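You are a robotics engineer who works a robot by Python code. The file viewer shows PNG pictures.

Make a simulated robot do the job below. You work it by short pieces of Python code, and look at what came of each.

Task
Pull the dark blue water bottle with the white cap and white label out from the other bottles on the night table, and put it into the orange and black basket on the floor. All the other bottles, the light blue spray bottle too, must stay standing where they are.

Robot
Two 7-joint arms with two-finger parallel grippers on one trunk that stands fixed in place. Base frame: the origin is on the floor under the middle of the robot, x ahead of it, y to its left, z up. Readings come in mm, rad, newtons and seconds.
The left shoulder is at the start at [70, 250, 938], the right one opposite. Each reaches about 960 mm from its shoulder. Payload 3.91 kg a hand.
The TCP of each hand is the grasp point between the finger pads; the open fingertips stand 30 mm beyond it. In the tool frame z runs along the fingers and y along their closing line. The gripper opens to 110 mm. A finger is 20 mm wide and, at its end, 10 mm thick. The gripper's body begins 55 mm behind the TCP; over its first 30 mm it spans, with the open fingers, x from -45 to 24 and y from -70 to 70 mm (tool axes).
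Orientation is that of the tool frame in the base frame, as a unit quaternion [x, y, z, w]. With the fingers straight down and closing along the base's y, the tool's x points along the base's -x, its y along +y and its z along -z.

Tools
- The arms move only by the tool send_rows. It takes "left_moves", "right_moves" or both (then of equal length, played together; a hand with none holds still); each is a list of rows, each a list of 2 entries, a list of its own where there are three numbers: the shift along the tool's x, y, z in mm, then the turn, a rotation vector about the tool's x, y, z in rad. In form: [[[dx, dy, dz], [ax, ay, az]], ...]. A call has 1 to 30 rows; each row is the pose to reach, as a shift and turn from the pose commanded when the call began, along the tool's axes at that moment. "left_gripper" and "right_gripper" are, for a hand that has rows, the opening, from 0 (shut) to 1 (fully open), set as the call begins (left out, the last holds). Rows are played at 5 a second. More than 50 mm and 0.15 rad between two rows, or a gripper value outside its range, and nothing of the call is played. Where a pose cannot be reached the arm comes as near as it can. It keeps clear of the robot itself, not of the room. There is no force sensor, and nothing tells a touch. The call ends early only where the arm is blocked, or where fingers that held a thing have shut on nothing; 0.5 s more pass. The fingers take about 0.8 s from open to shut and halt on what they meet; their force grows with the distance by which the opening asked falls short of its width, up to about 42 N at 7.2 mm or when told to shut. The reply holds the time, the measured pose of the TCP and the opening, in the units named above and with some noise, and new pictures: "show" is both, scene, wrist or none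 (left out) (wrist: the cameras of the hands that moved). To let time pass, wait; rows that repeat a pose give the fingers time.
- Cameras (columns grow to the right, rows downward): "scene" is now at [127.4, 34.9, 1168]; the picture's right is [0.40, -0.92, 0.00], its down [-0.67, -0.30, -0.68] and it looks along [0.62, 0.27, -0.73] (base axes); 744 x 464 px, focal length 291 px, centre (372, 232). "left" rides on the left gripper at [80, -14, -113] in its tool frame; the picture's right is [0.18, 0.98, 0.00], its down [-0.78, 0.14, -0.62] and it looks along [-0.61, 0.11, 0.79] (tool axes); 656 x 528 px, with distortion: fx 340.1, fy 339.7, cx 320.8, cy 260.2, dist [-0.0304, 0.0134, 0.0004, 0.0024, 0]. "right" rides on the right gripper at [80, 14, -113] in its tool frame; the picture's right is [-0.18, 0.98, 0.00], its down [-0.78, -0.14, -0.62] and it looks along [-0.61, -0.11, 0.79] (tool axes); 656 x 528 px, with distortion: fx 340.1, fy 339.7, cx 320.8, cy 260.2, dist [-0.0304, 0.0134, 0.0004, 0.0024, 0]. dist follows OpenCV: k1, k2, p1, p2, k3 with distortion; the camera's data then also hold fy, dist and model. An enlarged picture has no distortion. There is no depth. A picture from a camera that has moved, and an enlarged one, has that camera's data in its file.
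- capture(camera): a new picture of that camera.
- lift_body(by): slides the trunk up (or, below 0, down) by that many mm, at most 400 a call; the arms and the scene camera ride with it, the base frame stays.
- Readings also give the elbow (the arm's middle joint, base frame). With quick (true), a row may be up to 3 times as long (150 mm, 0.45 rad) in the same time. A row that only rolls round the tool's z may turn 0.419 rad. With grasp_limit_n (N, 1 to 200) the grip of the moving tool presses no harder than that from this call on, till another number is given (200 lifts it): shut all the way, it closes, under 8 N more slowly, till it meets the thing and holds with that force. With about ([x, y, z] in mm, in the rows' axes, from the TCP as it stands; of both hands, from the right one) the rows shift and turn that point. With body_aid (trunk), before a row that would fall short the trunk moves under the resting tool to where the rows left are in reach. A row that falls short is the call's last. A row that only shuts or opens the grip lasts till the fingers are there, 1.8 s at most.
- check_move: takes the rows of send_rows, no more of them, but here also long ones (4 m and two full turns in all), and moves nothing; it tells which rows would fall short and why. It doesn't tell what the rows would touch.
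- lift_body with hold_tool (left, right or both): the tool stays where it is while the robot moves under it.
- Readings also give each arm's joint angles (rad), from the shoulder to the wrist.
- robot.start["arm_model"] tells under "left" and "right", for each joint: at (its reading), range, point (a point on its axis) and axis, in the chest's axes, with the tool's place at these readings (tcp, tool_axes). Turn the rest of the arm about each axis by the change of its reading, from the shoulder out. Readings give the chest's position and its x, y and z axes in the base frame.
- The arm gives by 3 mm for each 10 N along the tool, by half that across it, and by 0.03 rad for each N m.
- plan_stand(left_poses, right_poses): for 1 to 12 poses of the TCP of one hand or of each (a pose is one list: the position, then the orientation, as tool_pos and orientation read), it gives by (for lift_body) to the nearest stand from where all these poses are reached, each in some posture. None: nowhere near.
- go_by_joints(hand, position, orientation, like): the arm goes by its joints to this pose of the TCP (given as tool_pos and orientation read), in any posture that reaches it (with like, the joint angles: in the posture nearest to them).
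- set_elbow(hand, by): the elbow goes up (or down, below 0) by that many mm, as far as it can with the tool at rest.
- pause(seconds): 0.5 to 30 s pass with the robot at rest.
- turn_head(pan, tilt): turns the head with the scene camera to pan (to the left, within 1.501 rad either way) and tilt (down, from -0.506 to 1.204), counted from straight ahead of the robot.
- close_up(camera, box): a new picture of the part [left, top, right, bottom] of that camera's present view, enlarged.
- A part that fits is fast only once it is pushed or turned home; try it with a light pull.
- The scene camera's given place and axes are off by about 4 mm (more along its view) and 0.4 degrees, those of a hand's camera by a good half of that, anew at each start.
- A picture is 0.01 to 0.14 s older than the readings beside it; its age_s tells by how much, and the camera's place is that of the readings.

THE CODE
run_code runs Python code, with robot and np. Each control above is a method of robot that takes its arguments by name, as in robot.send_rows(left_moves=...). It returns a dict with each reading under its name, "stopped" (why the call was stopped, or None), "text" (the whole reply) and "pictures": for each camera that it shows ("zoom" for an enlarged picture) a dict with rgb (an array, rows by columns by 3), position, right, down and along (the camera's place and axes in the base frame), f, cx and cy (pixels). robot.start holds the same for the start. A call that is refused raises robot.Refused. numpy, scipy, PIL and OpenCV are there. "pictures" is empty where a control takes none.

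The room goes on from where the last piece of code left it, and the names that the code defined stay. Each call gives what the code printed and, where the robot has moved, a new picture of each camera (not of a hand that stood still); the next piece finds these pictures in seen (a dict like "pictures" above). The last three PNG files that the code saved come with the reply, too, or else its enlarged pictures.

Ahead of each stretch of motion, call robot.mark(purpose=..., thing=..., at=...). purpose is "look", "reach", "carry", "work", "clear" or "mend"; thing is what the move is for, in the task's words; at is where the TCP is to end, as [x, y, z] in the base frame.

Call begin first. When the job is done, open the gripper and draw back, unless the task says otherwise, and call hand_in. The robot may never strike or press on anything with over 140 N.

Request:
begin()

```text
The code runs in /workdir/runs/start0.
t: 0.0
left_tool_pos: [405.6, 596.5, 935.5]
left_orientation: [0.0, 1.0, 0.001, -0.001]
left_gripper_width: 110.1
left_joint angles: [0.377, 1.922, -0.178, 1.784, 1.937, -1.705, 0.141]
left_elbow: [39.5, 623.8, 1069.2]
right_tool_pos: [574.0, 66.2, 916.7]
right_orientation: [0.0, 1.0, -0.001, -0.001]
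right_gripper_width: 110.1
right_joint angles: [1.92, 0.131, -1.6, 1.4, -1.234, 1.644, -1.866]
right_elbow: [446.4, -281.7, 1073.5]
trunk travel left (down, up): [-373.0, 567.0]
chest position: [2.5, 2.5, 938.0]
chest axes: [[1.0, 0.0, -0.0031], [0.0, 1.0, -0.0021], [0.0031, 0.0021, 1.0]]
head pan, tilt: [0.415, 0.82]
at 0 s; pictures: scene, right, left
```

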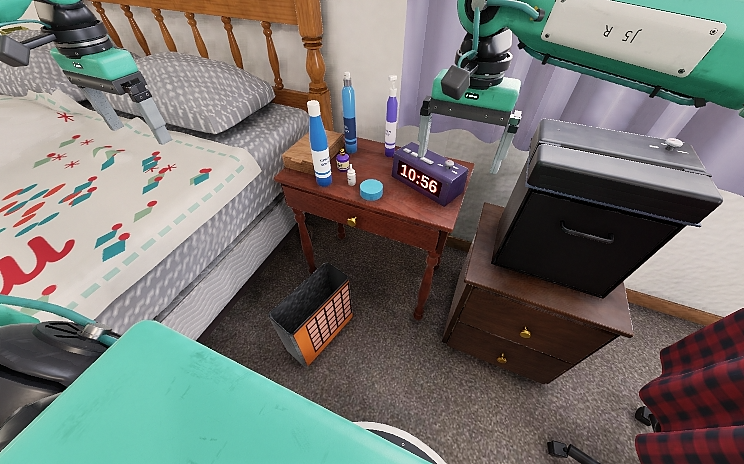

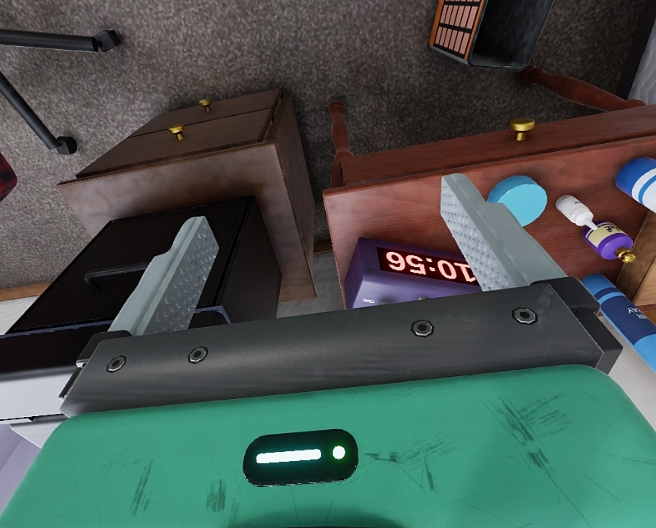

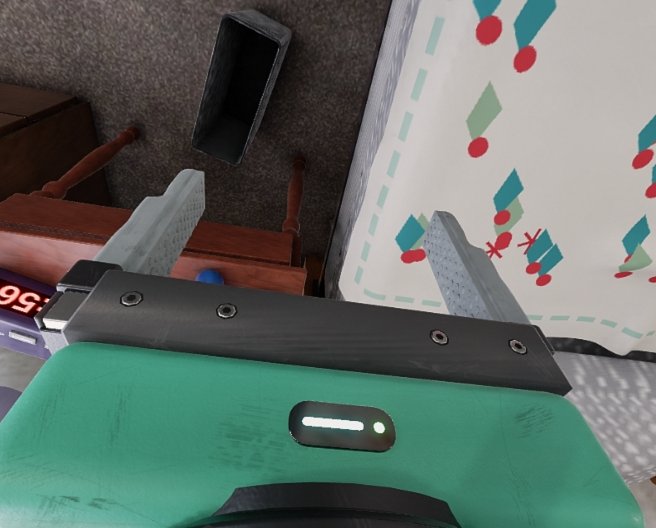

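```python
from PIL import Image
S=robot.start
print(S.keys())
for k,p in S['pictures'].items():
    print(k,{a:b for a,b in p.items() if a!='rgb'})
print(S['arm_model'])
z1=robot.close_up(camera='scene',box=[270,60,430,220])['pictures']['zoom']
z2=robot.close_up(camera='scene',box=[250,245,380,375])['pictures']['zoom']
for z in (z1,z2): print({a:b for a,b in z.items() if a!='rgb'},z['rgb'].shape)
Image.fromarray(z1['rgb']).save('z1.png');Image.fromarray(z2['rgb']).save('z2.png')
```

```text
dict_keys(['stopped', 'text', 't', 'left_tool_pos', 'left_orientation', 'left_gripper_width', 'left_joint angles', 'left_elbow', 'right_tool_pos', 'right_orientation', 'right_gripper_width', 'right_joint angles', 'right_elbow', 'trunk travel left (down, up)', 'chest position', 'chest axes', 'head pan, tilt', 'pictures', 'arm_model'])
scene {'position': array([ 127.4,   34.9, 1168. ]), 'right': array([ 4.032e-01, -9.151e-01,  7.000e-04]), 'down': array([-0.6709, -0.2961, -0.6799]), 'along': array([ 0.6224,  0.2737, -0.7333]), 'f': 291.1, 'cx': 372.0, 'cy': 232.0, 'age_s': 0.035}
right {'position': array([ 492.2,   80.6, 1030.5]), 'right': array([ 0.1778,  0.9841, -0.0016]), 'down': array([ 0.7772, -0.1394,  0.6136]), 'along': array([ 0.6036, -0.1103, -0.7896]), 'f': 340.1, 'cx': 320.8, 'cy': 260.2, 'fy': 339.7, 'dist': array([-0.0304,  0.0134,  0.0004,  0.0024,  0.    ]), 'model': 'radial', 'age_s': 0.037}
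left {'position': array([ 326.3,  582. , 1047.7]), 'right': array([-1.782e-01,  9.840e-01, -4.000e-04]), 'down': array([0.7757, 0.1408, 0.6151]), 'along': array([ 0.6054,  0.1093, -0.7884]), 'f': 340.1, 'cx': 320.8, 'cy': 260.2, 'fy': 339.7, 'dist': array([-0.0304,  0.0134,  0.0004,  0.0024,  0.    ]), 'model': 'radial', 'age_s': 0.033}
{'left': {'at': [0.37734, 1.92161, -0.1782, 1.78425, 1.93662, -1.70466, 0.14067], 'range': [[-1.15192, 2.96706], [-0.40143, 2.56563], [-2.56563, 2.56563], [0.03491, 2.51327], [-2.86234, 2.86234], [-2.00713, 2.00713], [-3.00197, 3.00197]], 'point': [[67.0, 172.4, 0.9], [67.0, 248.0, 1.1], [51.7, 360.6, 39.6], [35.5, 624.6, 133.7], [153.2, 626.7, 157.2], [399.9, 591.5, 192.0], [400.2, 591.7, 137.0]], 'axis': [[0.0, -1.0, -0.0021], [0.9285, -0.0008, 0.3714], [0.1276, -0.9384, -0.321], [0.1786, 0.3401, -0.9233], [-0.9805, 0.1397, -0.1382], [-0.1404, -0.9901, -0.0045], [-0.0054, -0.0037, 1.0]], 'slides': [False, False, False, False, False, False, False], 'tcp': [401.0, 592.2, 2.0], 'tool_axes': [[-1.0, 0.0002, -0.0054], [0.0002, 1.0, 0.0037], [0.0054, 0.0037, -1.0]]}, 'right': {'at': [1.92021, 0.13142, -1.59994, 1.39906, -1.23377, 1.64445, -1.86628], 'range': [[-1.15192, 2.96706], [-0.40143, 2.56563], [-2.56563, 2.56563], [0.03491, 2.51327], [-2.86234, 2.86234], [-2.00713, 2.00713], [-3.00197, 3.00197]], 'point': [[67.0, -176.4, 0.2], [67.0, -252.0, 0.0], [178.7, -267.8, 41.0], [441.9, -284.9, 137.2], [494.1, -177.9, 153.1], [567.1, 62.0, 172.8], [567.4, 62.2, 117.8]], 'axis': [[0.0, -1.0, -0.0021], [0.3452, 0.002, -0.9385], [0.9304, -0.1318, 0.342], [-0.3415, 0.0269, 0.9395], [0.2901, 0.9538, 0.0782], [-0.9566, 0.2913, -0.0041], [0.0053, 0.0032, -1.0]], 'slides': [False, False, False, False, False, False, False], 'tcp': [568.1, 62.6, -17.2],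 'tool_axes': [[-1.0, 0.0001, -0.0053], [0.0001, 1.0, 0.0032], [0.0053, 0.0032, -1.0]]}}
{'position': array([ 127.4,   34.9, 1168. ]), 'right': array([ 4.032e-01, -9.151e-01,  7.000e-04]), 'down': array([-0.6709, -0.2961, -0.6799]), 'along': array([ 0.6224,  0.2737, -0.7333]), 'f': 844.3, 'cx': 435.8, 'cy': 498.8, 'age_s': 0.035} (464, 744, 3)
{'position': array([ 127.4,   34.9, 1168. ]), 'right': array([ 4.032e-01, -9.151e-01,  7.000e-04]), 'down': array([-0.6709, -0.2961, -0.6799]), 'along': array([ 0.6224,  0.2737, -0.7333]), 'f': 1039.2, 'cx': 575.4, 'cy': -46.4, 'age_s': 0.035} (464, 744, 3)
at 0 s; pictures: z1.png, z2.png
```

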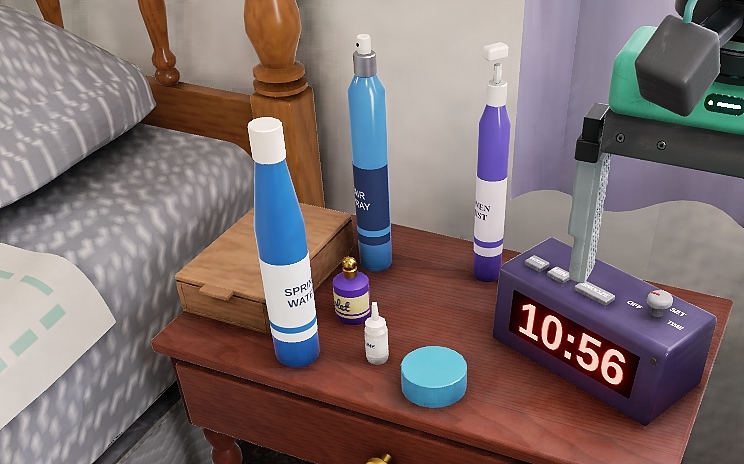

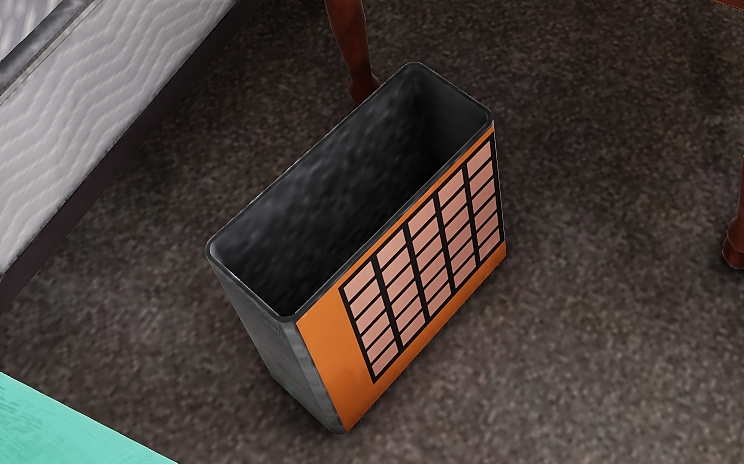

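```python
z3=robot.close_up(camera='left',box=[150,0,340,180])['pictures']['zoom']
z4=robot.close_up(camera='right',box=[480,100,656,300])['pictures']['zoom']
z5=robot.close_up(camera='right',box=[410,0,580,110])['pictures']['zoom']
for z in (z3,z4,z5): print({a:b for a,b in z.items() if a!='rgb'},z['rgb'].shape)
Image.fromarray(z3['rgb']).save('z3.png');Image.fromarray(z4['rgb']).save('z4.png');Image.fromarray(z5['rgb']).save('z5.png')
```

```text
{'position': array([ 326.3,  582. , 1047.7]), 'right': array([-1.782e-01,  9.840e-01, -4.000e-04]), 'down': array([0.7757, 0.1408, 0.6151]), 'along': array([ 0.6054,  0.1093, -0.7884]), 'f': 967.8, 'cx': 549.5, 'cy': 756.2, 'age_s': 0.033} (527, 656, 3)
{'position': array([ 492.2,   80.6, 1030.5]), 'right': array([ 0.1778,  0.9841, -0.0016]), 'down': array([ 0.7772, -0.1394,  0.6136]), 'along': array([ 0.6036, -0.1103, -0.7896]), 'f': 884.2, 'cx': -232.8, 'cy': 422.7, 'age_s': 0.037} (527, 656, 3)
{'position': array([ 492.2,   80.6, 1030.5]), 'right': array([ 0.1778,  0.9841, -0.0016]), 'down': array([ 0.7772, -0.1394,  0.6136]), 'along': array([ 0.6036, -0.1103, -0.7896]), 'f': 1293.8, 'cx': -340.9, 'cy': 1045.4, 'age_s': 0.037} (527, 656, 3)
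at 0 s; pictures: z3.png, z4.png, z5.png
```

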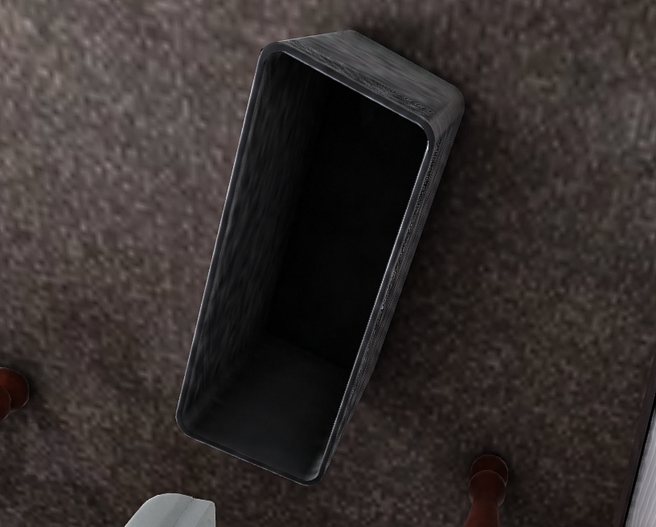

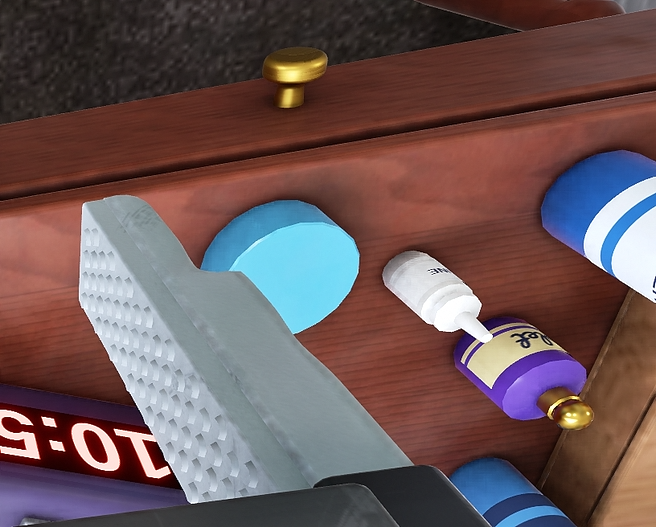

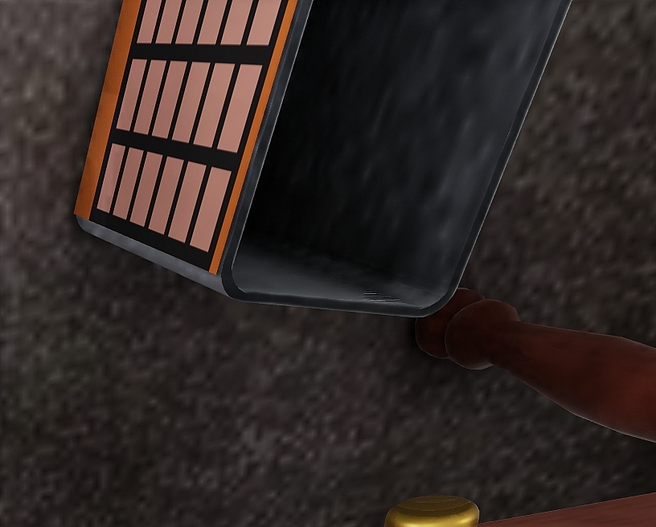

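```python
import cv2
from scipy.spatial.transform import Rotation as Rot, Slerp
np.set_printoptions(precision=3,suppress=True)
def ray(p,uv):
    if 'dist' in p:
        K=np.array([[p['f'],0,p['cx']],[0,p['fy'],p['cy']],[0,0,1]])
        x,y=cv2.undistortPoints(np.array([[uv]],float),K,p['dist'])[0,0]
    else: x,y=(uv[0]-p['cx'])/p['f'],(uv[1]-p['cy'])/p['f']
    d=p['along']+x*p['right']+y*p['down']
    return np.array(p['position']),d/np.linalg.norm(d)
def tri(*obs):
    A=np.zeros((3,3));b=np.zeros(3);rs=[ray(p,uv) for p,uv in obs]
    for o,d in rs:
        M=np.eye(3)-np.outer(d,d);A+=M;b+=M@o
    X=np.linalg.solve(A,b)
    return X,[round(float(np.linalg.norm(np.cross(X-o,d))),1) for o,d in rs]
def onz(p,uv,z):
    o,d=ray(p,uv);return o+d*(z-o[2])/d[2]
def proj(p,X):
    v=np.array(X,float)-p['position'];c=np.array([v@p['right'],v@p['down'],v@p['along']])
    if 'dist' in p:
        K=np.array([[p['f'],0,p['cx']],[0,p['fy'],p['cy']],[0,0,1]])
        return cv2.projectPoints(c[None],np.zeros(3),np.zeros(3),K,p['dist'])[0][0,0]
    return np.array([p['cx']+p['f']*c[0]/c[2],p['cy']+p['f']*c[1]/c[2]])
print('gold top',tri((z1,(349,263)),(z4,(574,415))))
print('dropper tip',tri((z1,(374,303)),(z4,(489,339))))
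print('tin top',tri((z1,(434,367)),(z4,(293,279))))
print('rim near-right',tri((z2,(289,323)),(z3,(264,42))))
print('rim near-left',tri((z2,(204,249)),(z3,(437,123))))
print('rim far-left',tri((z2,(414,60)),(z3,(317,487)),(z5,(441,314))))
print('rim far-right',tri((z2,(495,115)),(z3,(175,429)),(z5,(222,296))))
for uv in [(343,433),(506,258),(272,378)]: print('floor',onz(z2,uv,0))
for uv in [(352,29),(466,95)]: print('floor',onz(z3,uv,0))
print(onz(z5,(76,222),0))
```

```text
gold top (array([858.886, 462.614, 648.261]), [2.5, 2.5])
dropper tip (array([794.536, 398.2  , 652.712]), [2.6, 2.6])
tin top (array([764.658, 315.181, 616.146]), [2.6, 2.6])
rim near-right (array([374.881, 410.553, 295.218]), [3.4, 3.4])
rim near-left (array([399.782, 521.06 , 295.082]), [1.5, 1.5])
rim far-left (array([667.601, 451.976, 288.536]), [5.6, 1.7, 4.2])
rim far-right (array([638.598, 341.5  , 291.828]), [5.8, 1.5, 4.5])
floor [375.85  416.108   0.   ]
floor [627.109 345.631   0.   ]
floor [393.874 519.976   0.   ]
floor [375.655 416.695   0.   ]
floor [405.027 519.766   0.   ]
[637.325 338.545   0.   ]
at 0 s; pictures: none, as the robot has not moved
```

```python
z6=robot.close_up(camera='left',box=[160,220,320,310])['pictures']['zoom']
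z7=robot.close_up(camera='scene',box=[280,94,360,194])['pictures']['zoom']
z8=robot.close_up(camera='right',box=[560,130,656,230])['pictures']['zoom']
for n,z in (('z6',z6),('z7',z7),('z8',z8)): Image.fromarray(z['rgb']).save(n+'.png')
```

```text
at 0 s; pictures: z6.png, z7.png, z8.png
```

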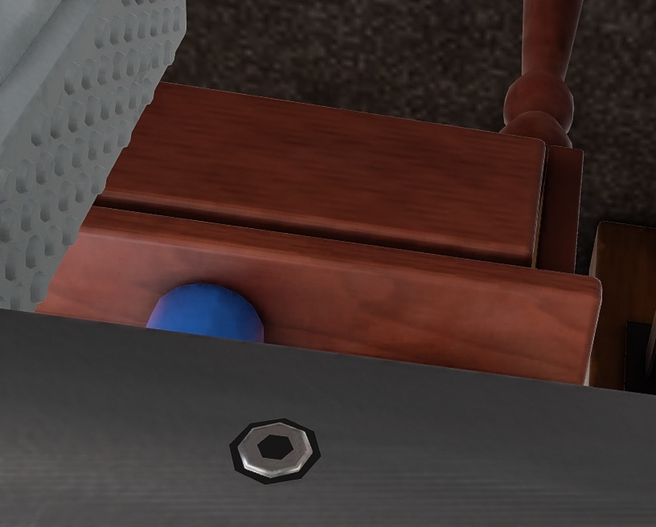

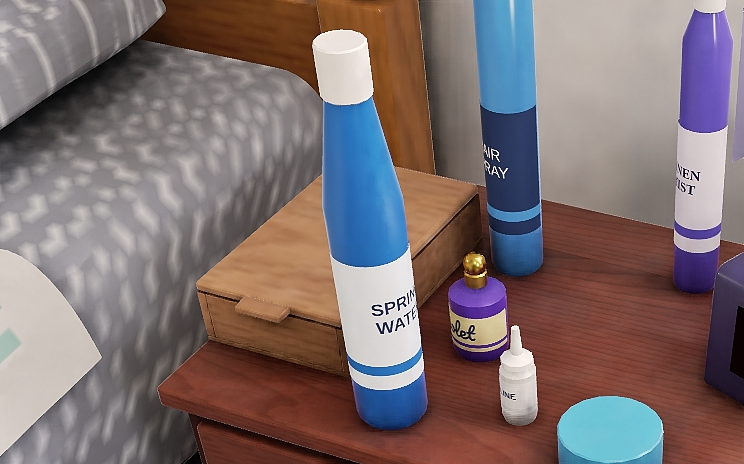

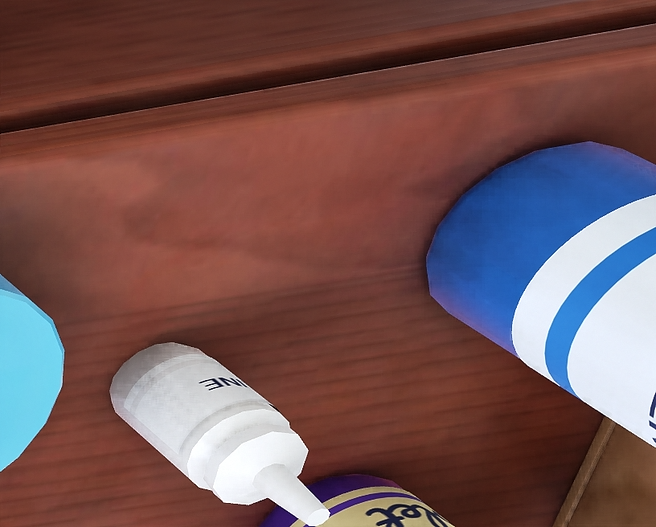

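```python
from scipy.optimize import least_squares
sil=[(z7,(331,255)),(z7,(410,248)),(z7,(351,378)),(z7,(424,372)),(z8,(515,356)),(z8,(610,417)),(z8,(655,166)),(z6,(147,326)),(z6,(265,335))]
def res(x):
    out=[]
    for p,uv in sil:
        o,d=ray(p,uv);h=d[:2]/np.linalg.norm(d[:2]);v=x[:2]-o[:2]
        out.append(abs(h[0]*v[1]-h[1]*v[0])-x[2])
    return out
r=least_squares(res,[750,480,28]);print(r.x,np.array(r.fun))
B=r.x[:2]
def onaxis(p,uv,c):
    o,d=ray(p,uv);t=((c-o[:2])@d[:2])/(d[:2]@d[:2]);X=o+t*d
    return X,np.linalg.norm(X[:2]-c)
for n,uv in [('cap top',(340,41)),('cap L',(313,45)),('cap R',(367,41)),('cap bot L',(320,94)),('cap bot R',(373,91)),('shoulder L',(323,204)),('shoulder R',(403,197)),('label top L',(331,255)),('label bot L',(351,378)),('base',(392,409)),('base L',(357,412))]:
    print(n,onaxis(z7,uv,B))
print('table corner',tri((z7,(157,389)),(z6,(601,283))))
zt=590
for n,uv in [('spray',(517,262)),('violet',(479,347)),('dropper',(519,415)),('mist',(695,281)),('box fl',(208,340)),('box fr',(345,377))]: print(n,onz(z7,uv,zt))
P=S['pictures']['scene']
for uv in [(275,178),(452,229),(474,165)]: print('table',onz(P,uv,zt))
print(onz(z7,(392,431),zt),onz(z6,(207,283),zt),onz(z8,(470,186),zt))
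```

```text
[745.784 465.293  24.386] [ 3.821 -4.475  4.533 -5.285  4.634  4.682 -5.435  2.084 -4.56 ]
cap top (array([743.484, 468.561, 850.709]), np.float64(3.9966492588345384))
cap L (array([734.737, 480.355, 849.935]), np.float64(18.678361866248064))
cap R (array([751.637, 456.63 , 849.581]), np.float64(10.454715038051804))
cap bot L (array([734.427, 480.755, 822.758]), np.float64(19.18489258370431))
cap bot R (array([751.45 , 456.915, 821.702]), np.float64(10.114091240008047))
shoulder L (array([729.088, 487.489, 757.087]), np.float64(27.774121051610663))
shoulder R (array([756.494, 449.023, 756.317]), np.float64(19.47900819904346))
label top L (array([728.815, 487.826, 723.2  ]), np.float64(28.207676623963124))
label bot L (array([728.365, 488.378, 632.05 ]), np.float64(28.919633264207498))
base (array([742.684, 469.68 , 602.415]), np.float64(5.371936123814836))
base L (array([728.423, 488.307, 604.129]), np.float64(28.827527551244998))
table corner (array([689.601, 622.8  , 608.012]), [1.0, 1.0])
spray [959.379 483.982 590.   ]
violet [845.742 458.184 590.   ]
dropper [785.756 395.673 590.   ]
mist [990.831 345.766 590.   ]
box fl [773.087 644.364 590.   ]
box fr [774.81  528.484 590.   ]
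table [710.244 637.781 590.   ]
table [716.561  55.011 590.   ]
table [1047.775   56.157  590.   ]
[735.05  466.953 590.   ] [733.366 457.83  590.   ] [740.276 452.539 590.   ]
at 0 s; pictures: none, as the robot has not moved
```

```python
R0=Rot.from_quat([0,1,0,0])
def Ry(deg): return Rot.from_euler('z',deg,degrees=True)*R0
cmd={'p':np.array(S['left_tool_pos'],float),'R':Rot.from_quat(S['left_orientation'])}
def torows(poses):
    Ri=cmd['R'].inv()
    return [[Ri.apply(np.array(p,float)-cmd['p']).tolist(),(Ri*R).as_rotvec().tolist()] for p,R in poses]
for yaw in (75.4,-104.6):
    Rg=Ry(yaw)
    poses=[([745,466,910],Rg),([745,466,849],Rg),([745,466,885],Rg),([510,434,885],Rg),([510,434,580],Rg),([510,434,248],Rg)]
    print(yaw,robot.check_move(left_moves=torows(poses))['text'])
    print(robot.plan_stand(left_poses=[list(p)+R.as_quat().tolist() for p,R in poses])['text'])
PL=S['pictures']['left'];PR=S['pictures']['right']
print('knob',tri((P,(351,222)),(PR,(523,124))))
print('bed dot',tri((P,(153,204)),(PL,(478,147))))
```

```text
75.4 left hand would fall short: row 6 (row 6: joint 1, 2 at its end (1 is at the shoulder); short by 267.0 mm and 0.0 rad; another posture of the arm reaches the last pose; with body_aid the robot looks for a place from which the rows are in reach)
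by: 0.0
-104.6 left hand would fall short: row 6 (row 6: joint 1, 2 at its end (1 is at the shoulder); short by 268.0 mm and 0.0 rad; another posture of the arm reaches the last pose; with body_aid the robot looks for a place from which the rows are in reach)
by: 0.0
knob (array([687.111, 348.615, 520.84 ]), [4.7, 4.7])
bed dot (array([423.223, 784.874, 661.362]), [5.1, 5.1])
at 0 s; pictures: scene
```

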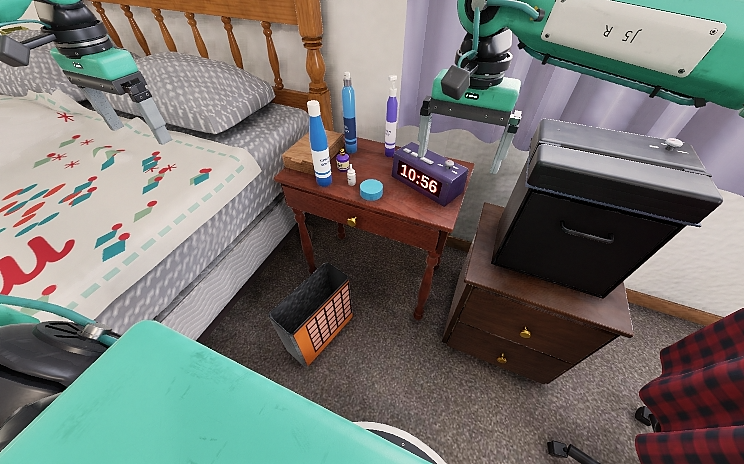

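```python
M=S['arm_model']['left'];C0=np.array(S['chest position']);CA=np.array(S['chest axes'])
at=np.array(M['at']);rng=np.array(M['range']);pts=np.array(M['point']);axs=np.array(M['axis']);axs/=np.linalg.norm(axs,axis=1)[:,None]
def fk(q,C=C0):
    R=np.eye(3);t=np.zeros(3);J=[]
    for i in range(7):
        J.append(R@pts[i]+t)
        Ri=Rot.from_rotvec(axs[i]*(q[i]-at[i])).as_matrix()
        t=R@(pts[i]-Ri@pts[i])+t;R=R@Ri
    W=lambda v:C+CA.T@v
    return W(R@np.array(M['tcp'])+t),Rot.from_matrix(CA.T@R@np.array(M['tool_axes']).T),np.array([W(j) for j in J])
print(fk(at)[0],fk(at)[2])
def ik(p,R,q0,w=3):
    def f(q):
        a,b,_=fk(q);return np.r_[a-p,300*(b*R.inv()).as_rotvec(),w*(q-q0)]
    r=least_squares(f,np.clip(q0,rng[:,0]+.03,rng[:,1]-.03),bounds=(rng[:,0]+.02,rng[:,1]-.02));return r.x,np.linalg.norm(r.fun[:6])
Rg=Ry(75.4)
q=at.copy()
for s in np.linspace(0,1,8):
    q,e=ik(cmd['p']*(1-s)+s*np.array([745,466,910]),Ry(75.4*s),q);print(q,round(e,1),fk(q)[2][3])
rs=np.random.default_rng(0);sol=[]
for i in range(40):
    q,e=ik(np.array([745,466,910]),Rg,rs.uniform(rng[:,0],rng[:,1]),w=.3)
    if e<1: sol.append(q)
for q in sorted(sol,key=lambda q:np.linalg.norm(q-at)): print(q,round(np.linalg.norm(q-at),2),fk(q)[2][3])
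```

```text
[403.506 594.704 937.513] [[  69.503  174.902  938.33 ]
 [  69.503  250.502  938.371]
 [  54.323  363.183  976.682]
 [  38.414  627.381 1070.278]
 [ 156.187  629.53  1093.409]
 [ 402.995  594.403 1127.518]
 [ 403.125  594.488 1072.517]]
[ 0.364  1.918 -0.171  1.776  1.934 -1.704  0.137] 0.0 [  40.621  627.855 1069.42 ]
[ 0.026  2.024  0.032  1.705  2.028 -1.567  0.323] 0.0 [  84.915  609.85  1114.538]
[-0.209  2.14   0.148  1.616  2.125 -1.463  0.494] 0.0 [ 134.092  585.885 1147.538]
[-0.39   2.252  0.224  1.508  2.219 -1.396  0.656] 0.0 [ 184.639  558.465 1167.081]
[-0.543  2.36   0.279  1.379  2.311 -1.361  0.81 ] 0.0 [ 234.567  528.433 1174.837]
[-0.681  2.465  0.32   1.224  2.4   -1.356  0.958] 0.0 [ 283.143  496.199 1171.611]
[-0.829  2.546  0.403  1.034  2.438 -1.401  1.12 ] 0.0 [ 329.36   468.575 1151.285]
[-1.075  2.546  0.837  0.784  2.159 -1.573  1.352] 0.2 [ 374.492  462.762 1087.857]
[-1.131  2.512  1.012  0.782  2.018 -1.627  1.382] 2.57 [ 375.678  472.266 1070.648]
[-1.132  2.512  1.015  0.782  2.016 -1.628  1.382] 2.57 [ 375.7    472.393 1070.382]
[ 1.597  0.627 -1.001  0.782  1.146 -1.987  1.386] 2.66 [402.824 471.619 957.95 ]
[ 1.597  0.627 -1.001  0.782  1.146 -1.987  1.386] 2.66 [402.824 471.619 957.949]
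[ 1.597  0.627 -1.001  0.782  1.146 -1.987  1.386] 2.66 [402.823 471.619 957.952]
[ 1.703  0.665 -1.301  0.782  1.391 -1.891  1.418] 2.75 [392.546 482.175 986.825]
[ 1.859  0.673 -1.709  0.782  1.7   -1.76   1.421] 2.97 [ 381.985  484.359 1028.032]
[ 1.898  0.667 -1.814  0.782  1.777 -1.726  1.415] 3.04 [ 379.961  482.728 1038.667]
[ 1.748 -0.07   1.42   0.782 -1.581 -1.811  0.589] 4.69 [ 463.071  242.215 1011.87 ]
[ 1.819 -0.074  1.607  0.782 -1.759 -1.734  0.597] 4.91 [ 457.701  240.784 1036.209]
[-1.077  2.546  0.84   0.783 -0.985  1.575 -1.789] 5.25 [ 374.681  462.727 1087.521]
[ 1.94  -0.05   1.928  0.782 -2.064 -1.609  0.642] 5.3 [ 445.415  249.154 1076.391]
[ 1.592 -0.01   0.985  0.782  1.996  1.987 -2.513] 5.31 [469.287 263.241 957.916]
[ 1.603 -0.017  1.018  0.782  1.962  1.975 -2.519] 5.32 [469.156 260.857 961.639]
[-1.127  2.514  1.     0.783 -1.114  1.623 -1.761] 5.39 [ 375.577  471.662 1071.887]
[-1.132  2.512  1.015  0.783 -1.126  1.628 -1.759] 5.4 [ 375.703  472.384 1070.39 ]
[ 1.975 -0.035  2.026  0.782  0.982  1.574 -2.478] 5.55 [ 441.017  254.425 1087.778]
[ 2.129  0.098  2.546  0.782  0.453  1.429 -2.313] 5.73 [ 414.997  300.99  1134.436]
[ 2.129  0.098  2.546  0.782  0.453  1.429 -2.313] 5.73 [ 414.999  300.991 1134.434]
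[ 2.015  0.627 -2.143  0.782 -1.112  1.623 -1.762] 5.76 [ 375.563  471.472 1072.043]
[ 2.129  0.534 -2.546  0.782 -0.776  1.506 -1.846] 5.76 [ 375.228  444.26  1109.701]
[ 1.864  0.673 -1.723  0.782 -1.432  1.755 -1.721] 5.83 [ 381.699  484.189 1029.46 ]
[ 1.859  0.673 -1.709  0.782 -1.442  1.76  -1.72 ] 5.83 [ 381.988  484.36  1028.019]
[ 1.834  0.675 -1.644  0.782 -1.491  1.781 -1.718] 5.85 [ 383.403  484.925 1021.357]
[ 1.63   0.642 -1.097  0.782 -1.914  1.957 -1.742] 6.07 [399.302 475.871 966.995]
[ 1.597  0.627 -1.001  0.782 -1.995  1.987 -1.755] 6.13 [402.817 471.629 957.965]
at 0 s; pictures: none, as the robot has not moved
```

```python
pre=np.array([735,468,925.])
qg,e=ik(pre,Rg,np.array([1.8,.67,-1.55,.78,1.58,-1.8,1.42]));print(qg,e)
for s in np.linspace(0,1,11):
    a,b,J=fk(at*(1-s)+qg*s);print(a,b.apply([0,0,1]),J[3])
q=qg.copy()
for p in [[745,466,849],[745,466,880],[640,455,880],[540,440,820],[510,434,700],[510,434,580],[510,434,480],[510,434,380],[510,434,300],[510,434,248]]:
    q,e=ik(np.array(p,float),Rg,q);print(p,q,round(e,1),fk(q)[2][3])
```

```text
[ 1.821  0.7   -1.548  0.821  1.587 -1.836  1.441] 0.004897155360147389
[403.506 594.704 937.513] [ 0.002  0.002 -1.   ] [  38.414  627.381 1070.278]
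[413.855 624.683 906.154] [ 0.036 -0.105 -0.994] [  43.853  641.515 1021.166]
[433.784 640.54  870.505] [ 0.055 -0.2   -0.978] [ 62.794 649.176 976.03 ]
[463.462 642.211 836.276] [ 0.057 -0.277 -0.959] [ 93.615 650.279 938.39 ]
[501.254 631.136 808.644] [ 0.043 -0.331 -0.943] [133.806 644.872 911.18 ]
[544.348 609.959 791.616] [ 0.019 -0.357 -0.934] [180.175 633.125 896.53 ]
[589.499 582.084 787.82 ] [-0.01  -0.351 -0.936] [229.096 615.329 895.62 ]
[633.632 551.13  798.702] [-0.034 -0.311 -0.95 ] [276.793 591.876 908.602]
[674.119 520.37  824.96 ] [-0.044 -0.236 -0.971] [319.622 563.253 934.618]
[708.684 492.244 866.971] [-0.034 -0.131 -0.991] [354.334 530.018 971.879]
[735.004 468.001 925.   ] [-0. -0. -1.] [ 378.305  492.789 1017.826]
[745, 466, 849] [ 1.713  0.72  -1.558  0.864  1.583 -1.722  1.461] 0.0 [380.213 499.16  983.165]
[745, 466, 880] [ 1.757  0.701 -1.555  0.828  1.584 -1.767  1.446] 0.0 [382.618 493.05  997.583]
[640, 455, 880] [ 1.773  0.994 -1.533  1.377  1.641 -1.795  1.71 ] 0.0 [299.547 574.786 986.361]
[540, 440, 820] [ 1.712  1.23  -1.558  1.794  1.649 -1.702  1.885] 0.0 [220.519 620.796 960.   ]
[510, 434, 700] [ 1.54   1.293 -1.663  1.905  1.523 -1.458  1.931] 0.0 [198.289 629.679 932.517]
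[510, 434, 580] [ 1.358  1.227 -1.758  1.816  1.399 -1.214  1.942] 0.0 [218.502 620.499 902.353]
[510, 434, 480] [ 1.207  1.126 -1.814  1.668  1.329 -1.025  1.946] 0.0 [245.165 603.128 866.3  ]
[510, 434, 380] [ 1.056  0.989 -1.843  1.452  1.31  -0.853  1.918] 0.0 [272.277 573.971 817.344]
[510, 434, 300] [ 0.93   0.853 -1.841  1.218  1.353 -0.732  1.84 ] 0.0 [288.93  539.085 768.168]
[510, 434, 248] [ 0.842  0.747 -1.819  1.022  1.421 -0.667  1.735] 0.0 [294.928 508.12  730.489]
at 0 s; pictures: none, as the robot has not moved
```

```python
pre=np.array([715,475,945.])
qg,e=ik(pre,Rg,np.array([1.85,.72,-1.6,.85,1.6,-1.8,1.45]));print(qg,e)
robot.mark(purpose='reach',thing='dark blue water bottle',at=[745,466,849])
try:
    r=robot.go_by_joints(hand='left',position=pre.tolist(),orientation=Rg.as_quat().tolist(),like=qg.tolist())
    print(r['text']);cmd={'p':pre.copy(),'R':Rg}
except robot.Refused as ex: print('refused',ex)
```

```text
[ 1.875  0.752 -1.59   0.898  1.628 -1.857  1.468] 0.004872385633476023
t: 4.3
left_tool_pos: [717.0, 475.6, 943.4]
left_orientation: [-0.61, 0.792, 0.0, 0.0]
left_gripper_width: 110.1
left_joint angles: [1.845, 0.761, -1.51, 0.916, 1.574, -1.887, 1.475]
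left_elbow: [363.6, 513.1, 1020.2]
right_tool_pos: [573.9, 66.1, 916.9]
right_orientation: [0.0, 1.0, -0.001, -0.001]
right_gripper_width: 110.1
right_joint angles: [1.922, 0.131, -1.597, 1.401, -1.234, 1.648, -1.862]
right_elbow: [446.9, -280.4, 1074.2]
trunk travel left (down, up): [-373.0, 567.0]
chest position: [3.8, 1.8, 936.9]
chest axes: [[1.0, -0.0001, -0.0046], [0.0001, 1.0, -0.0015], [0.0046, 0.0015, 1.0]]
head pan, tilt: [0.415, 0.82]
at 4 s; pictures: scene, left
```

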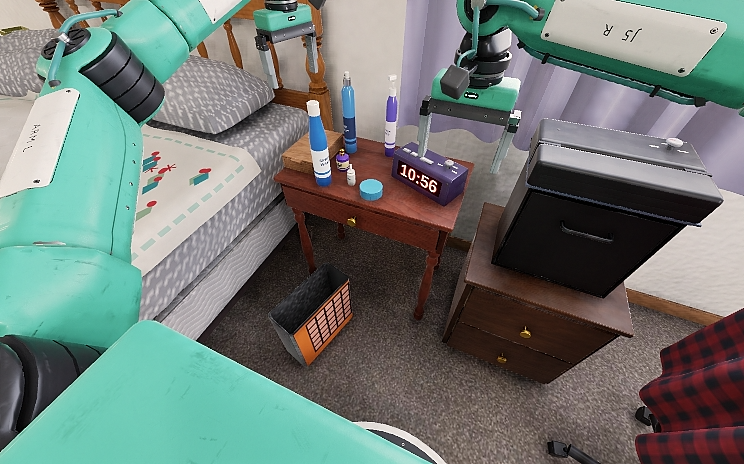

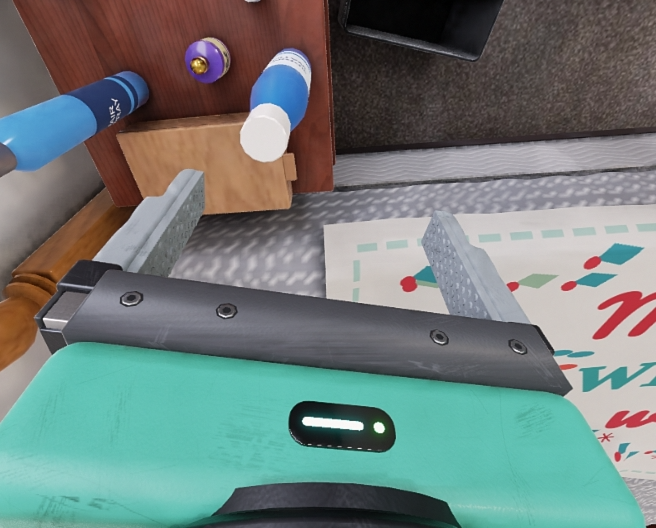

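```python
L1=seen['left'];S1=seen['scene']
a1=robot.close_up(camera='left',box=[180,30,340,180])['pictures']['zoom']
a2=robot.close_up(camera='scene',box=[240,20,360,140])['pictures']['zoom']
a3=robot.close_up(camera='left',box=[320,0,520,100])['pictures']['zoom']
for n,z in (('a1',a1),('a2',a2),('a3',a3)): Image.fromarray(z['rgb']).save(n+'.png')
```

```text
at 4 s; pictures: a1.png, a2.png, a3.png
```

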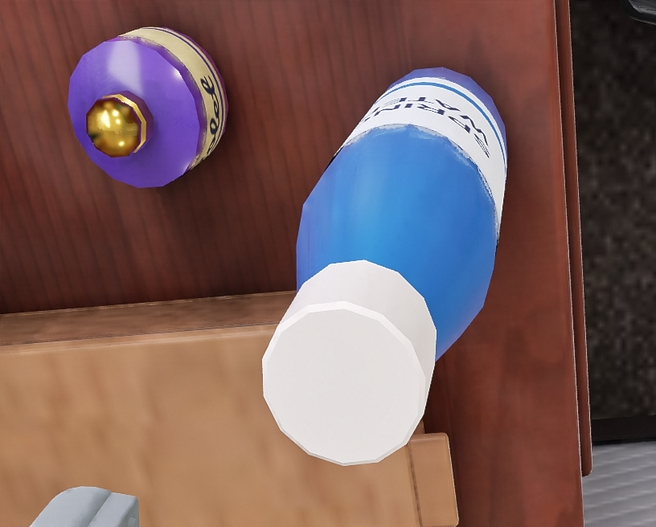

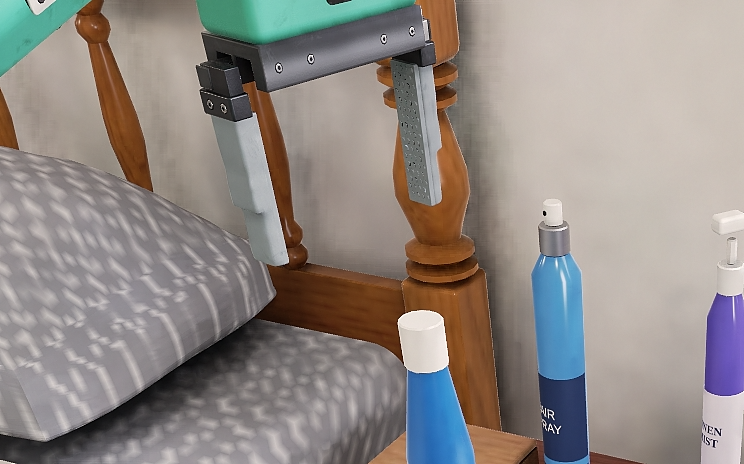

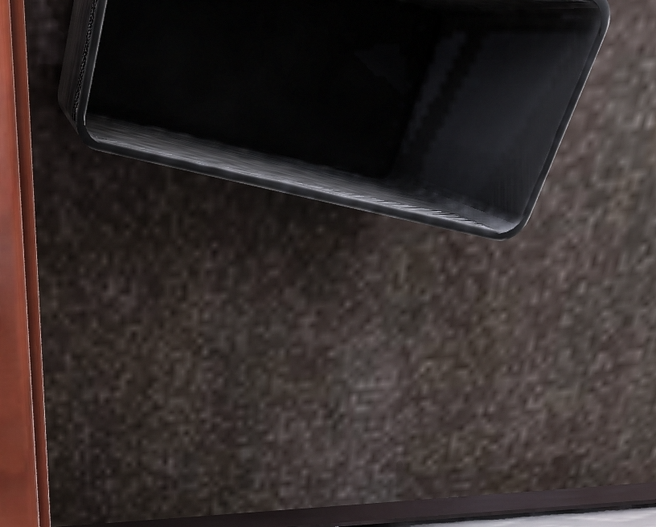

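```python
cap,e=tri((a1,(344.5,383)),(a2,(421,320)));print('cap',cap,e)
for z in (845,850,855): print(z,onz(a1,(344.5,383),z),np.linalg.norm(onz(a1,(262,378),z)-onz(a1,(427,386),z)))
Pm=np.array(r['left_tool_pos']);Rm=Rot.from_quat(r['left_orientation'])
for x in (-10,10):
    for y in (-55,55):
        X=Pm+Rm.apply([x,y,30]);print(x,y,proj(a2,X),proj(L1,X),proj(a1,X))
print('gold',tri((a1,(112,127)),(z7,(474,264))),tri((a1,(112,127)),(z4,(574,415))))
print('table corner',tri((L1,(334,191)),(z6,(601,283))),tri((L1,(334,191)),(z7,(157,389))))
print('rim nl',tri((a3,(517,238)),(z3,(437,123))),'fl',tri((a3,(83,146)),(z3,(317,487))))
for z in (595,600,605,610):
    th=np.linspace(0,2*np.pi,60);c=np.array([proj(z7,[743.3+22*np.cos(t),468.8+22*np.sin(t),z]) for t in th]);print(z,c[:,1].max())
    c=np.array([proj(a1,[cap[0]+23.5*np.cos(t),cap[1]+23.5*np.sin(t),z]) for t in th]);print(z,c[:,1].min(),c[:,0].max())
```

```text
cap [748.222 465.557 848.593] [5.1, 5.1]
845 [751.36  462.087 845.   ] 29.435690360858345
850 [750.4   460.509 850.   ] 28.7371689949149
855 [749.44  458.931 855.   ] 28.038647628971454
-10 -55 [426.779 200.196] [204.112 208.904] [138.778 625.741]
-10 55 [287.536 254.09 ] [423.451 242.418] [892.811 741.613]
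10 -55 [449.282 207.428] [202.926 169.837] [133.958 490.543]
10 55 [310.248 262.695] [438.566 208.604] [944.99  625.296]
gold (array([835.83 , 444.231, 668.674]), [5.6, 5.6]) (array([838.983, 440.148, 667.292]), [0.6, 0.6])
table corner (array([707.965, 627.473, 586.851]), [3.1, 3.1]) (array([706.878, 633.152, 592.431]), [5.3, 5.3])
rim nl (array([403.764, 520.495, 276.887]), [1.6, 1.6]) fl (array([668.69 , 451.823, 289.488]), [1.4, 1.4])
595 437.8372188528895
595 75.80462479906703 516.7881462865657
600 431.9337895908258
600 77.6782961944615 516.5594563267748
605 425.98226034580966
605 79.59026708043609 516.3262569735249
610 419.9820408493142
610 81.54172389580538 516.0884135218957
at 4 s; pictures: none, as the robot has not moved
```

```python
cap,e=tri((a1,(344.5-2,383-4)),(a2,(421+16.5,320.5)));print('cap',cap,e)
print(tri((a1,(344.5,383)),(a2,(421+16.5,320.5))))
def ease(n):
    t=np.arange(1,n+1)/n;return t*t*(3-2*t)
def bez(ctrl,n):
    from math import comb
    c=np.array(ctrl,float);k=len(c)-1;u=np.linspace(0,1,400)
    X=sum(comb(k,i)*((1-u)**(k-i)*u**i)[:,None]*c[i] for i in range(k+1))
    s=np.r_[0,np.cumsum(np.linalg.norm(np.diff(X,axis=0),axis=1))]
    return np.array([np.interp(ease(n)*s[-1],s,X[:,j]) for j in range(3)]).T
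def go(ps,R=None,**kw):
    R=R or cmd['R'];sl=Slerp([0,1],Rot.concatenate([cmd['R'],R]))
    poses=[(p,sl(s)) for p,s in zip(ps,ease(len(ps)))]
    r=robot.send_rows(left_moves=torows(poses),**kw)
    cmd['p']=np.array(ps[-1],float);cmd['R']=R
    print(r['stopped'],r['text']);return r
print(Pm-cmd['p'],(Rm*Rg.inv()).as_rotvec())
```

```text
cap [750.775 460.383 848.715] [0.2, 0.2]
(array([750.719, 460.774, 848.714]), [0.2, 0.2])
[ 2.   0.6 -1.6] [ 0.     0.    -0.003]
at 4 s; pictures: none, as the robot has not moved
```

```python
cmd['p']=Pm.copy()
G=np.array([750.7,460.5,847.])
robot.mark(purpose='reach',thing='dark blue water bottle',at=G.tolist())
ps=bez([cmd['p'],[G[0],G[1],930],[G[0],G[1],910],G],7);print(ps)
r=go(ps,left_gripper=0.6)
b1=robot.close_up(camera='scene',box=[270,60,370,160])['pictures']['zoom']
```

```text
[[722.305 473.223 941.102]
 [734.963 467.551 932.983]
 [746.126 462.55  915.001]
 [749.908 460.855 891.405]
 [750.627 460.533 869.376]
 [750.699 460.501 853.252]
 [750.7   460.5   847.   ]]
None t: 6.7
left_tool_pos: [747.8, 462.0, 848.1]
left_orientation: [-0.611, 0.792, 0.0, -0.001]
left_gripper_width: 65.5
left_joint angles: [1.698, 0.723, -1.513, 0.887, 1.553, -1.737, 1.478]
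left_elbow: [378.6, 498.2, 982.7]
right_tool_pos: [573.8, 66.2, 917.0]
right_orientation: [0.0, 1.0, -0.001, -0.001]
right_gripper_width: 110.1
right_joint angles: [1.92, 0.131, -1.599, 1.403, -1.236, 1.646, -1.862]
right_elbow: [445.6, -282.4, 1076.4]
left joints allow a turn about the tool's z of: [4.363, -1.396]
trunk travel left (down, up): [-373.0, 567.0]
chest position: [3.7, 1.5, 938.9]
chest axes: [[1.0, 0.0, -0.0046], [0.0, 1.0, -0.0016], [0.0046, 0.0016, 1.0]]
head pan, tilt: [0.415, 0.82]
at 7 s; pictures: scene, left, 021_zoom.png
```

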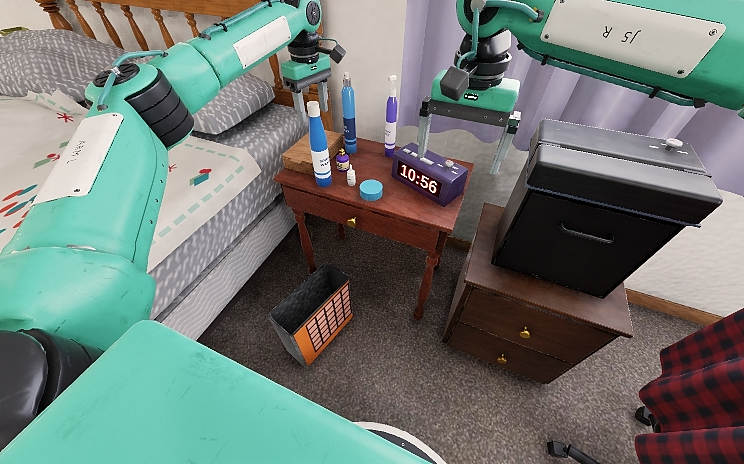

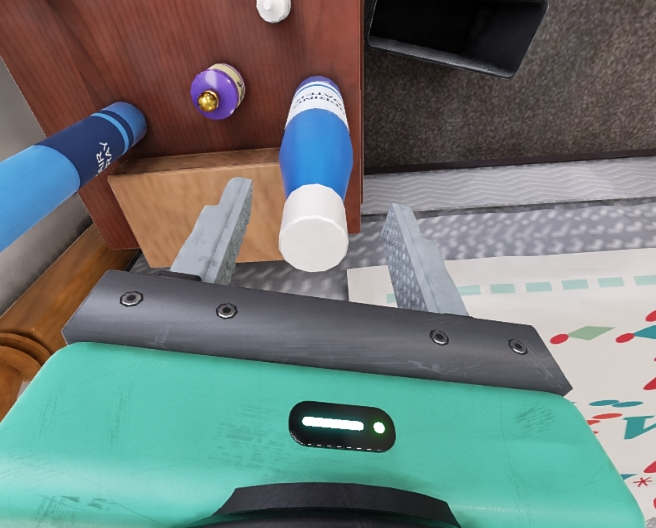

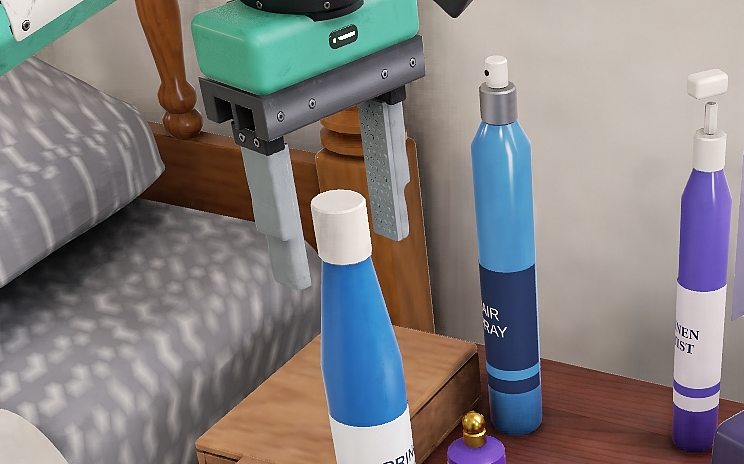

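```python
L2=seen['left'];Pm=np.array(r['left_tool_pos']);Rm=Rot.from_quat(r['left_orientation'])
X=onz(L2,(313,243),848.7);print(X,Rm.inv().apply(X-Pm),proj(L2,Pm))
print(np.linalg.norm(onz(L2,(278.5,243),848.7)-onz(L2,(347.5,243),848.7)))
print(tri((L2,(313,243)),(a1,(344.5,383))))
print('gold',tri((a1,(112,127)),(z4,(574,415)),(L2,(207.5,101))))
print('corner',tri((L2,(361,231)),(z6,(601,283)),(L1,(334,191))))
```

```text
[751.11  460.064 848.7  ] [ 1.034 -3.692 -0.603] [321.486 245.532]
28.0282717025835
(array([751.215, 461.727, 846.25 ]), [0.1, 0.1])
gold (array([838.675, 439.861, 667.55 ]), [0.7, 0.6, 0.4])
corner (array([707.829, 627.538, 587.241]), [0.4, 3.2, 2.9])
at 7 s; pictures: none, as the robot has not moved
```

```python
cmd['p']=Pm.copy()
G=np.array([751.0,460.6,847.])
robot.mark(purpose='reach',thing='dark blue water bottle',at=G.tolist())
r=go([G,G,G],left_gripper=0.0,grasp_limit_n=38)
b1=robot.close_up(camera='scene',box=[260,70,380,195])['pictures']['zoom']
```

```text
None t: 8.0
left_tool_pos: [751.1, 458.4, 846.8]
left_orientation: [-0.61, 0.792, 0.0, -0.001]
left_gripper_width: 29.4
left_joint angles: [1.695, 0.712, -1.511, 0.869, 1.552, -1.735, 1.473]
left_elbow: [385.1, 496.5, 979.7]
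right_tool_pos: [573.6, 66.1, 917.1]
right_orientation: [0.0, 1.0, -0.001, -0.001]
right_gripper_width: 110.1
right_joint angles: [1.92, 0.131, -1.599, 1.403, -1.236, 1.646, -1.862]
right_elbow: [445.6, -282.4, 1076.4]
left joints allow a turn about the tool's z of: [4.363, -1.396]
trunk travel left (down, up): [-373.0, 567.0]
chest position: [3.4, 1.3, 938.9]
chest axes: [[1.0, 0.0, -0.0043], [0.0, 1.0, -0.0014], [0.0043, 0.0014, 1.0]]
head pan, tilt: [0.415, 0.82]
at 8 s; pictures: scene, left, 024_zoom.png
```

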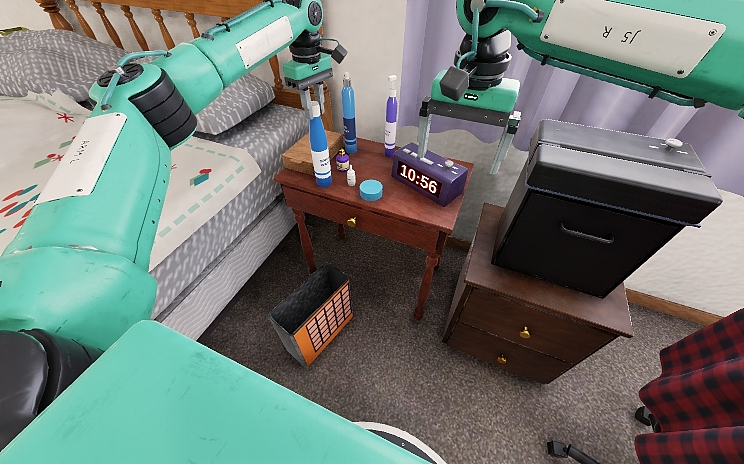

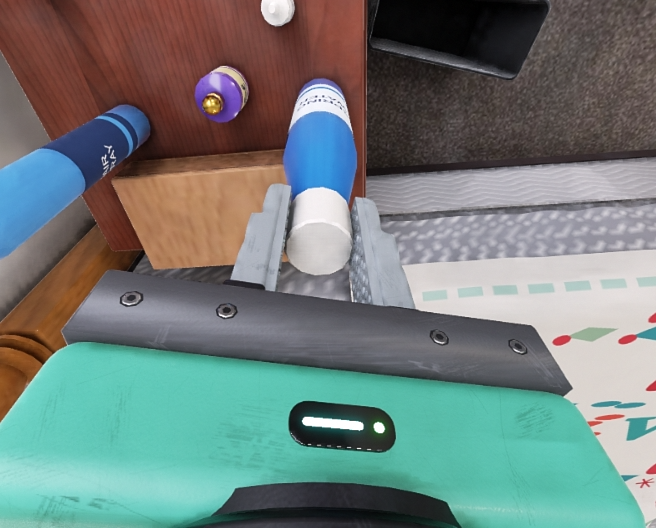

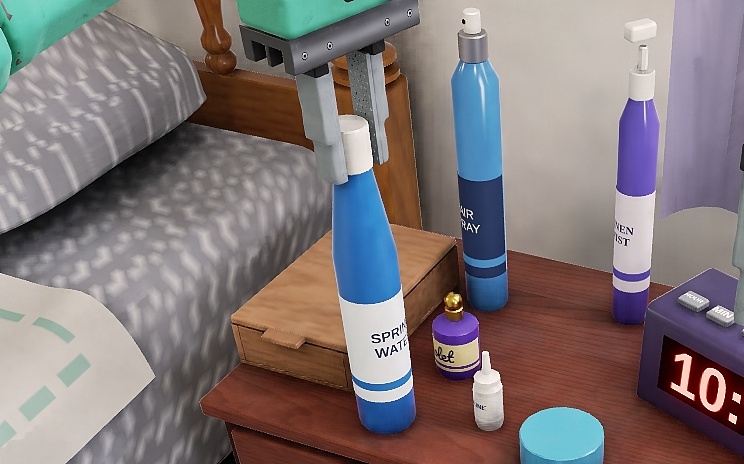

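```python
c=robot.close_up(camera='left',box=[240,160,400,300]);print(c['text'])
cmd['p']=np.array(r['left_tool_pos'])
G=cmd['p'].copy()
T=np.array([520,433,600.])
ps=bez([G,G+[0,0,70],[690,452,900],[520,433,915],[520,433,860],T],20);print(ps,np.linalg.norm(np.diff(ps,axis=0),axis=1).max())
print(robot.check_move(left_moves=torows([(p,Rg) for p in ps]+[([520,433,400],Rg),([520,433,250],Rg)]))['text'])
```

```text
3.74 times; it has an f, cx and cy of its own
[[751.031 458.393 850.391]
 [749.885 458.272 860.597]
 [743.804 457.624 875.503]
 [727.433 455.86  888.84 ]
 [702.818 453.185 896.107]
 [673.5   449.978 898.271]
 [641.249 446.434 895.682]
 [607.78  442.742 887.085]
 [576.143 439.24  869.921]
 [551.293 436.483 842.849]
 [535.833 434.764 809.351]
 [527.508 433.837 774.07 ]
 [523.31  433.369 739.527]
 [521.317 433.147 707.012]
 [520.451 433.05  677.42 ]
 [520.122 433.014 651.532]
 [520.023 433.003 630.102]
 [520.002 433.    613.874]
 [520.    433.    603.592]
 [520.    433.    600.   ]] 36.933833922128564
every row is in reach
at 8 s; pictures: scene, 026_zoom.png
```

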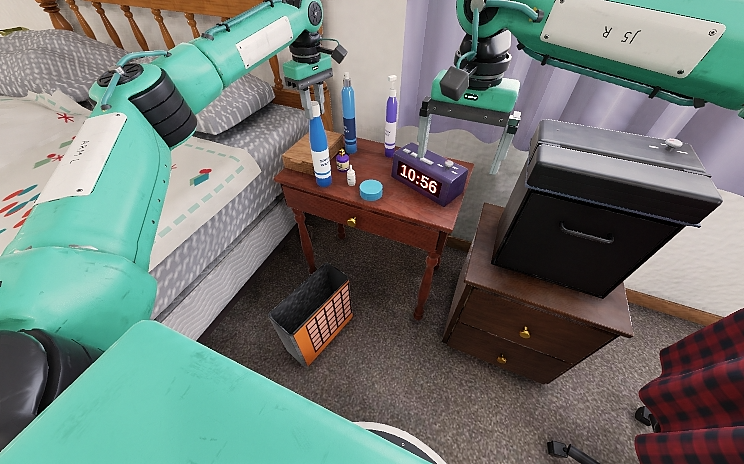

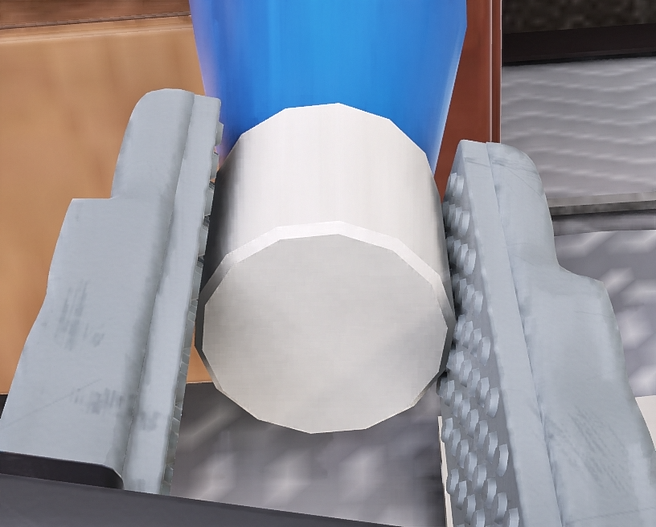

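```python
T=np.array([519,432,590.])
ps=bez([G,G+[0,0,70],[690,452,900],[519,432,915],[519,432,860],T],20)
robot.mark(purpose='carry',thing='dark blue water bottle',at=[519,432,258])
r=go(ps)
c1=robot.close_up(camera='scene',box=[210,150,400,380])['pictures']['zoom']
c2=robot.close_up(camera='left',box=[190,0,470,200])['pictures']['zoom']
```

```text
None t: 12.9
left_tool_pos: [519.8, 432.3, 591.9]
left_orientation: [-0.61, 0.792, -0.001, -0.003]
left_gripper_width: 29.4
left_joint angles: [1.318, 1.223, -1.667, 1.813, 1.401, -1.267, 1.932]
left_elbow: [217.5, 619.8, 897.1]
right_tool_pos: [574.0, 66.2, 916.8]
right_orientation: [0.0, 1.0, -0.001, -0.001]
right_gripper_width: 110.1
right_joint angles: [1.92, 0.131, -1.599, 1.4, -1.234, 1.648, -1.864]
right_elbow: [445.2, -281.1, 1075.8]
left joints allow a turn about the tool's z of: [4.887, -1.047]
trunk travel left (down, up): [-373.0, 567.0]
chest position: [4.0, 1.4, 938.2]
chest axes: [[1.0, 0.0, -0.0041], [0.0, 1.0, -0.002], [0.0041, 0.002, 1.0]]
head pan, tilt: [0.415, 0.82]
at 13 s; pictures: scene, left, 030_zoom.png, 031_zoom.png
```

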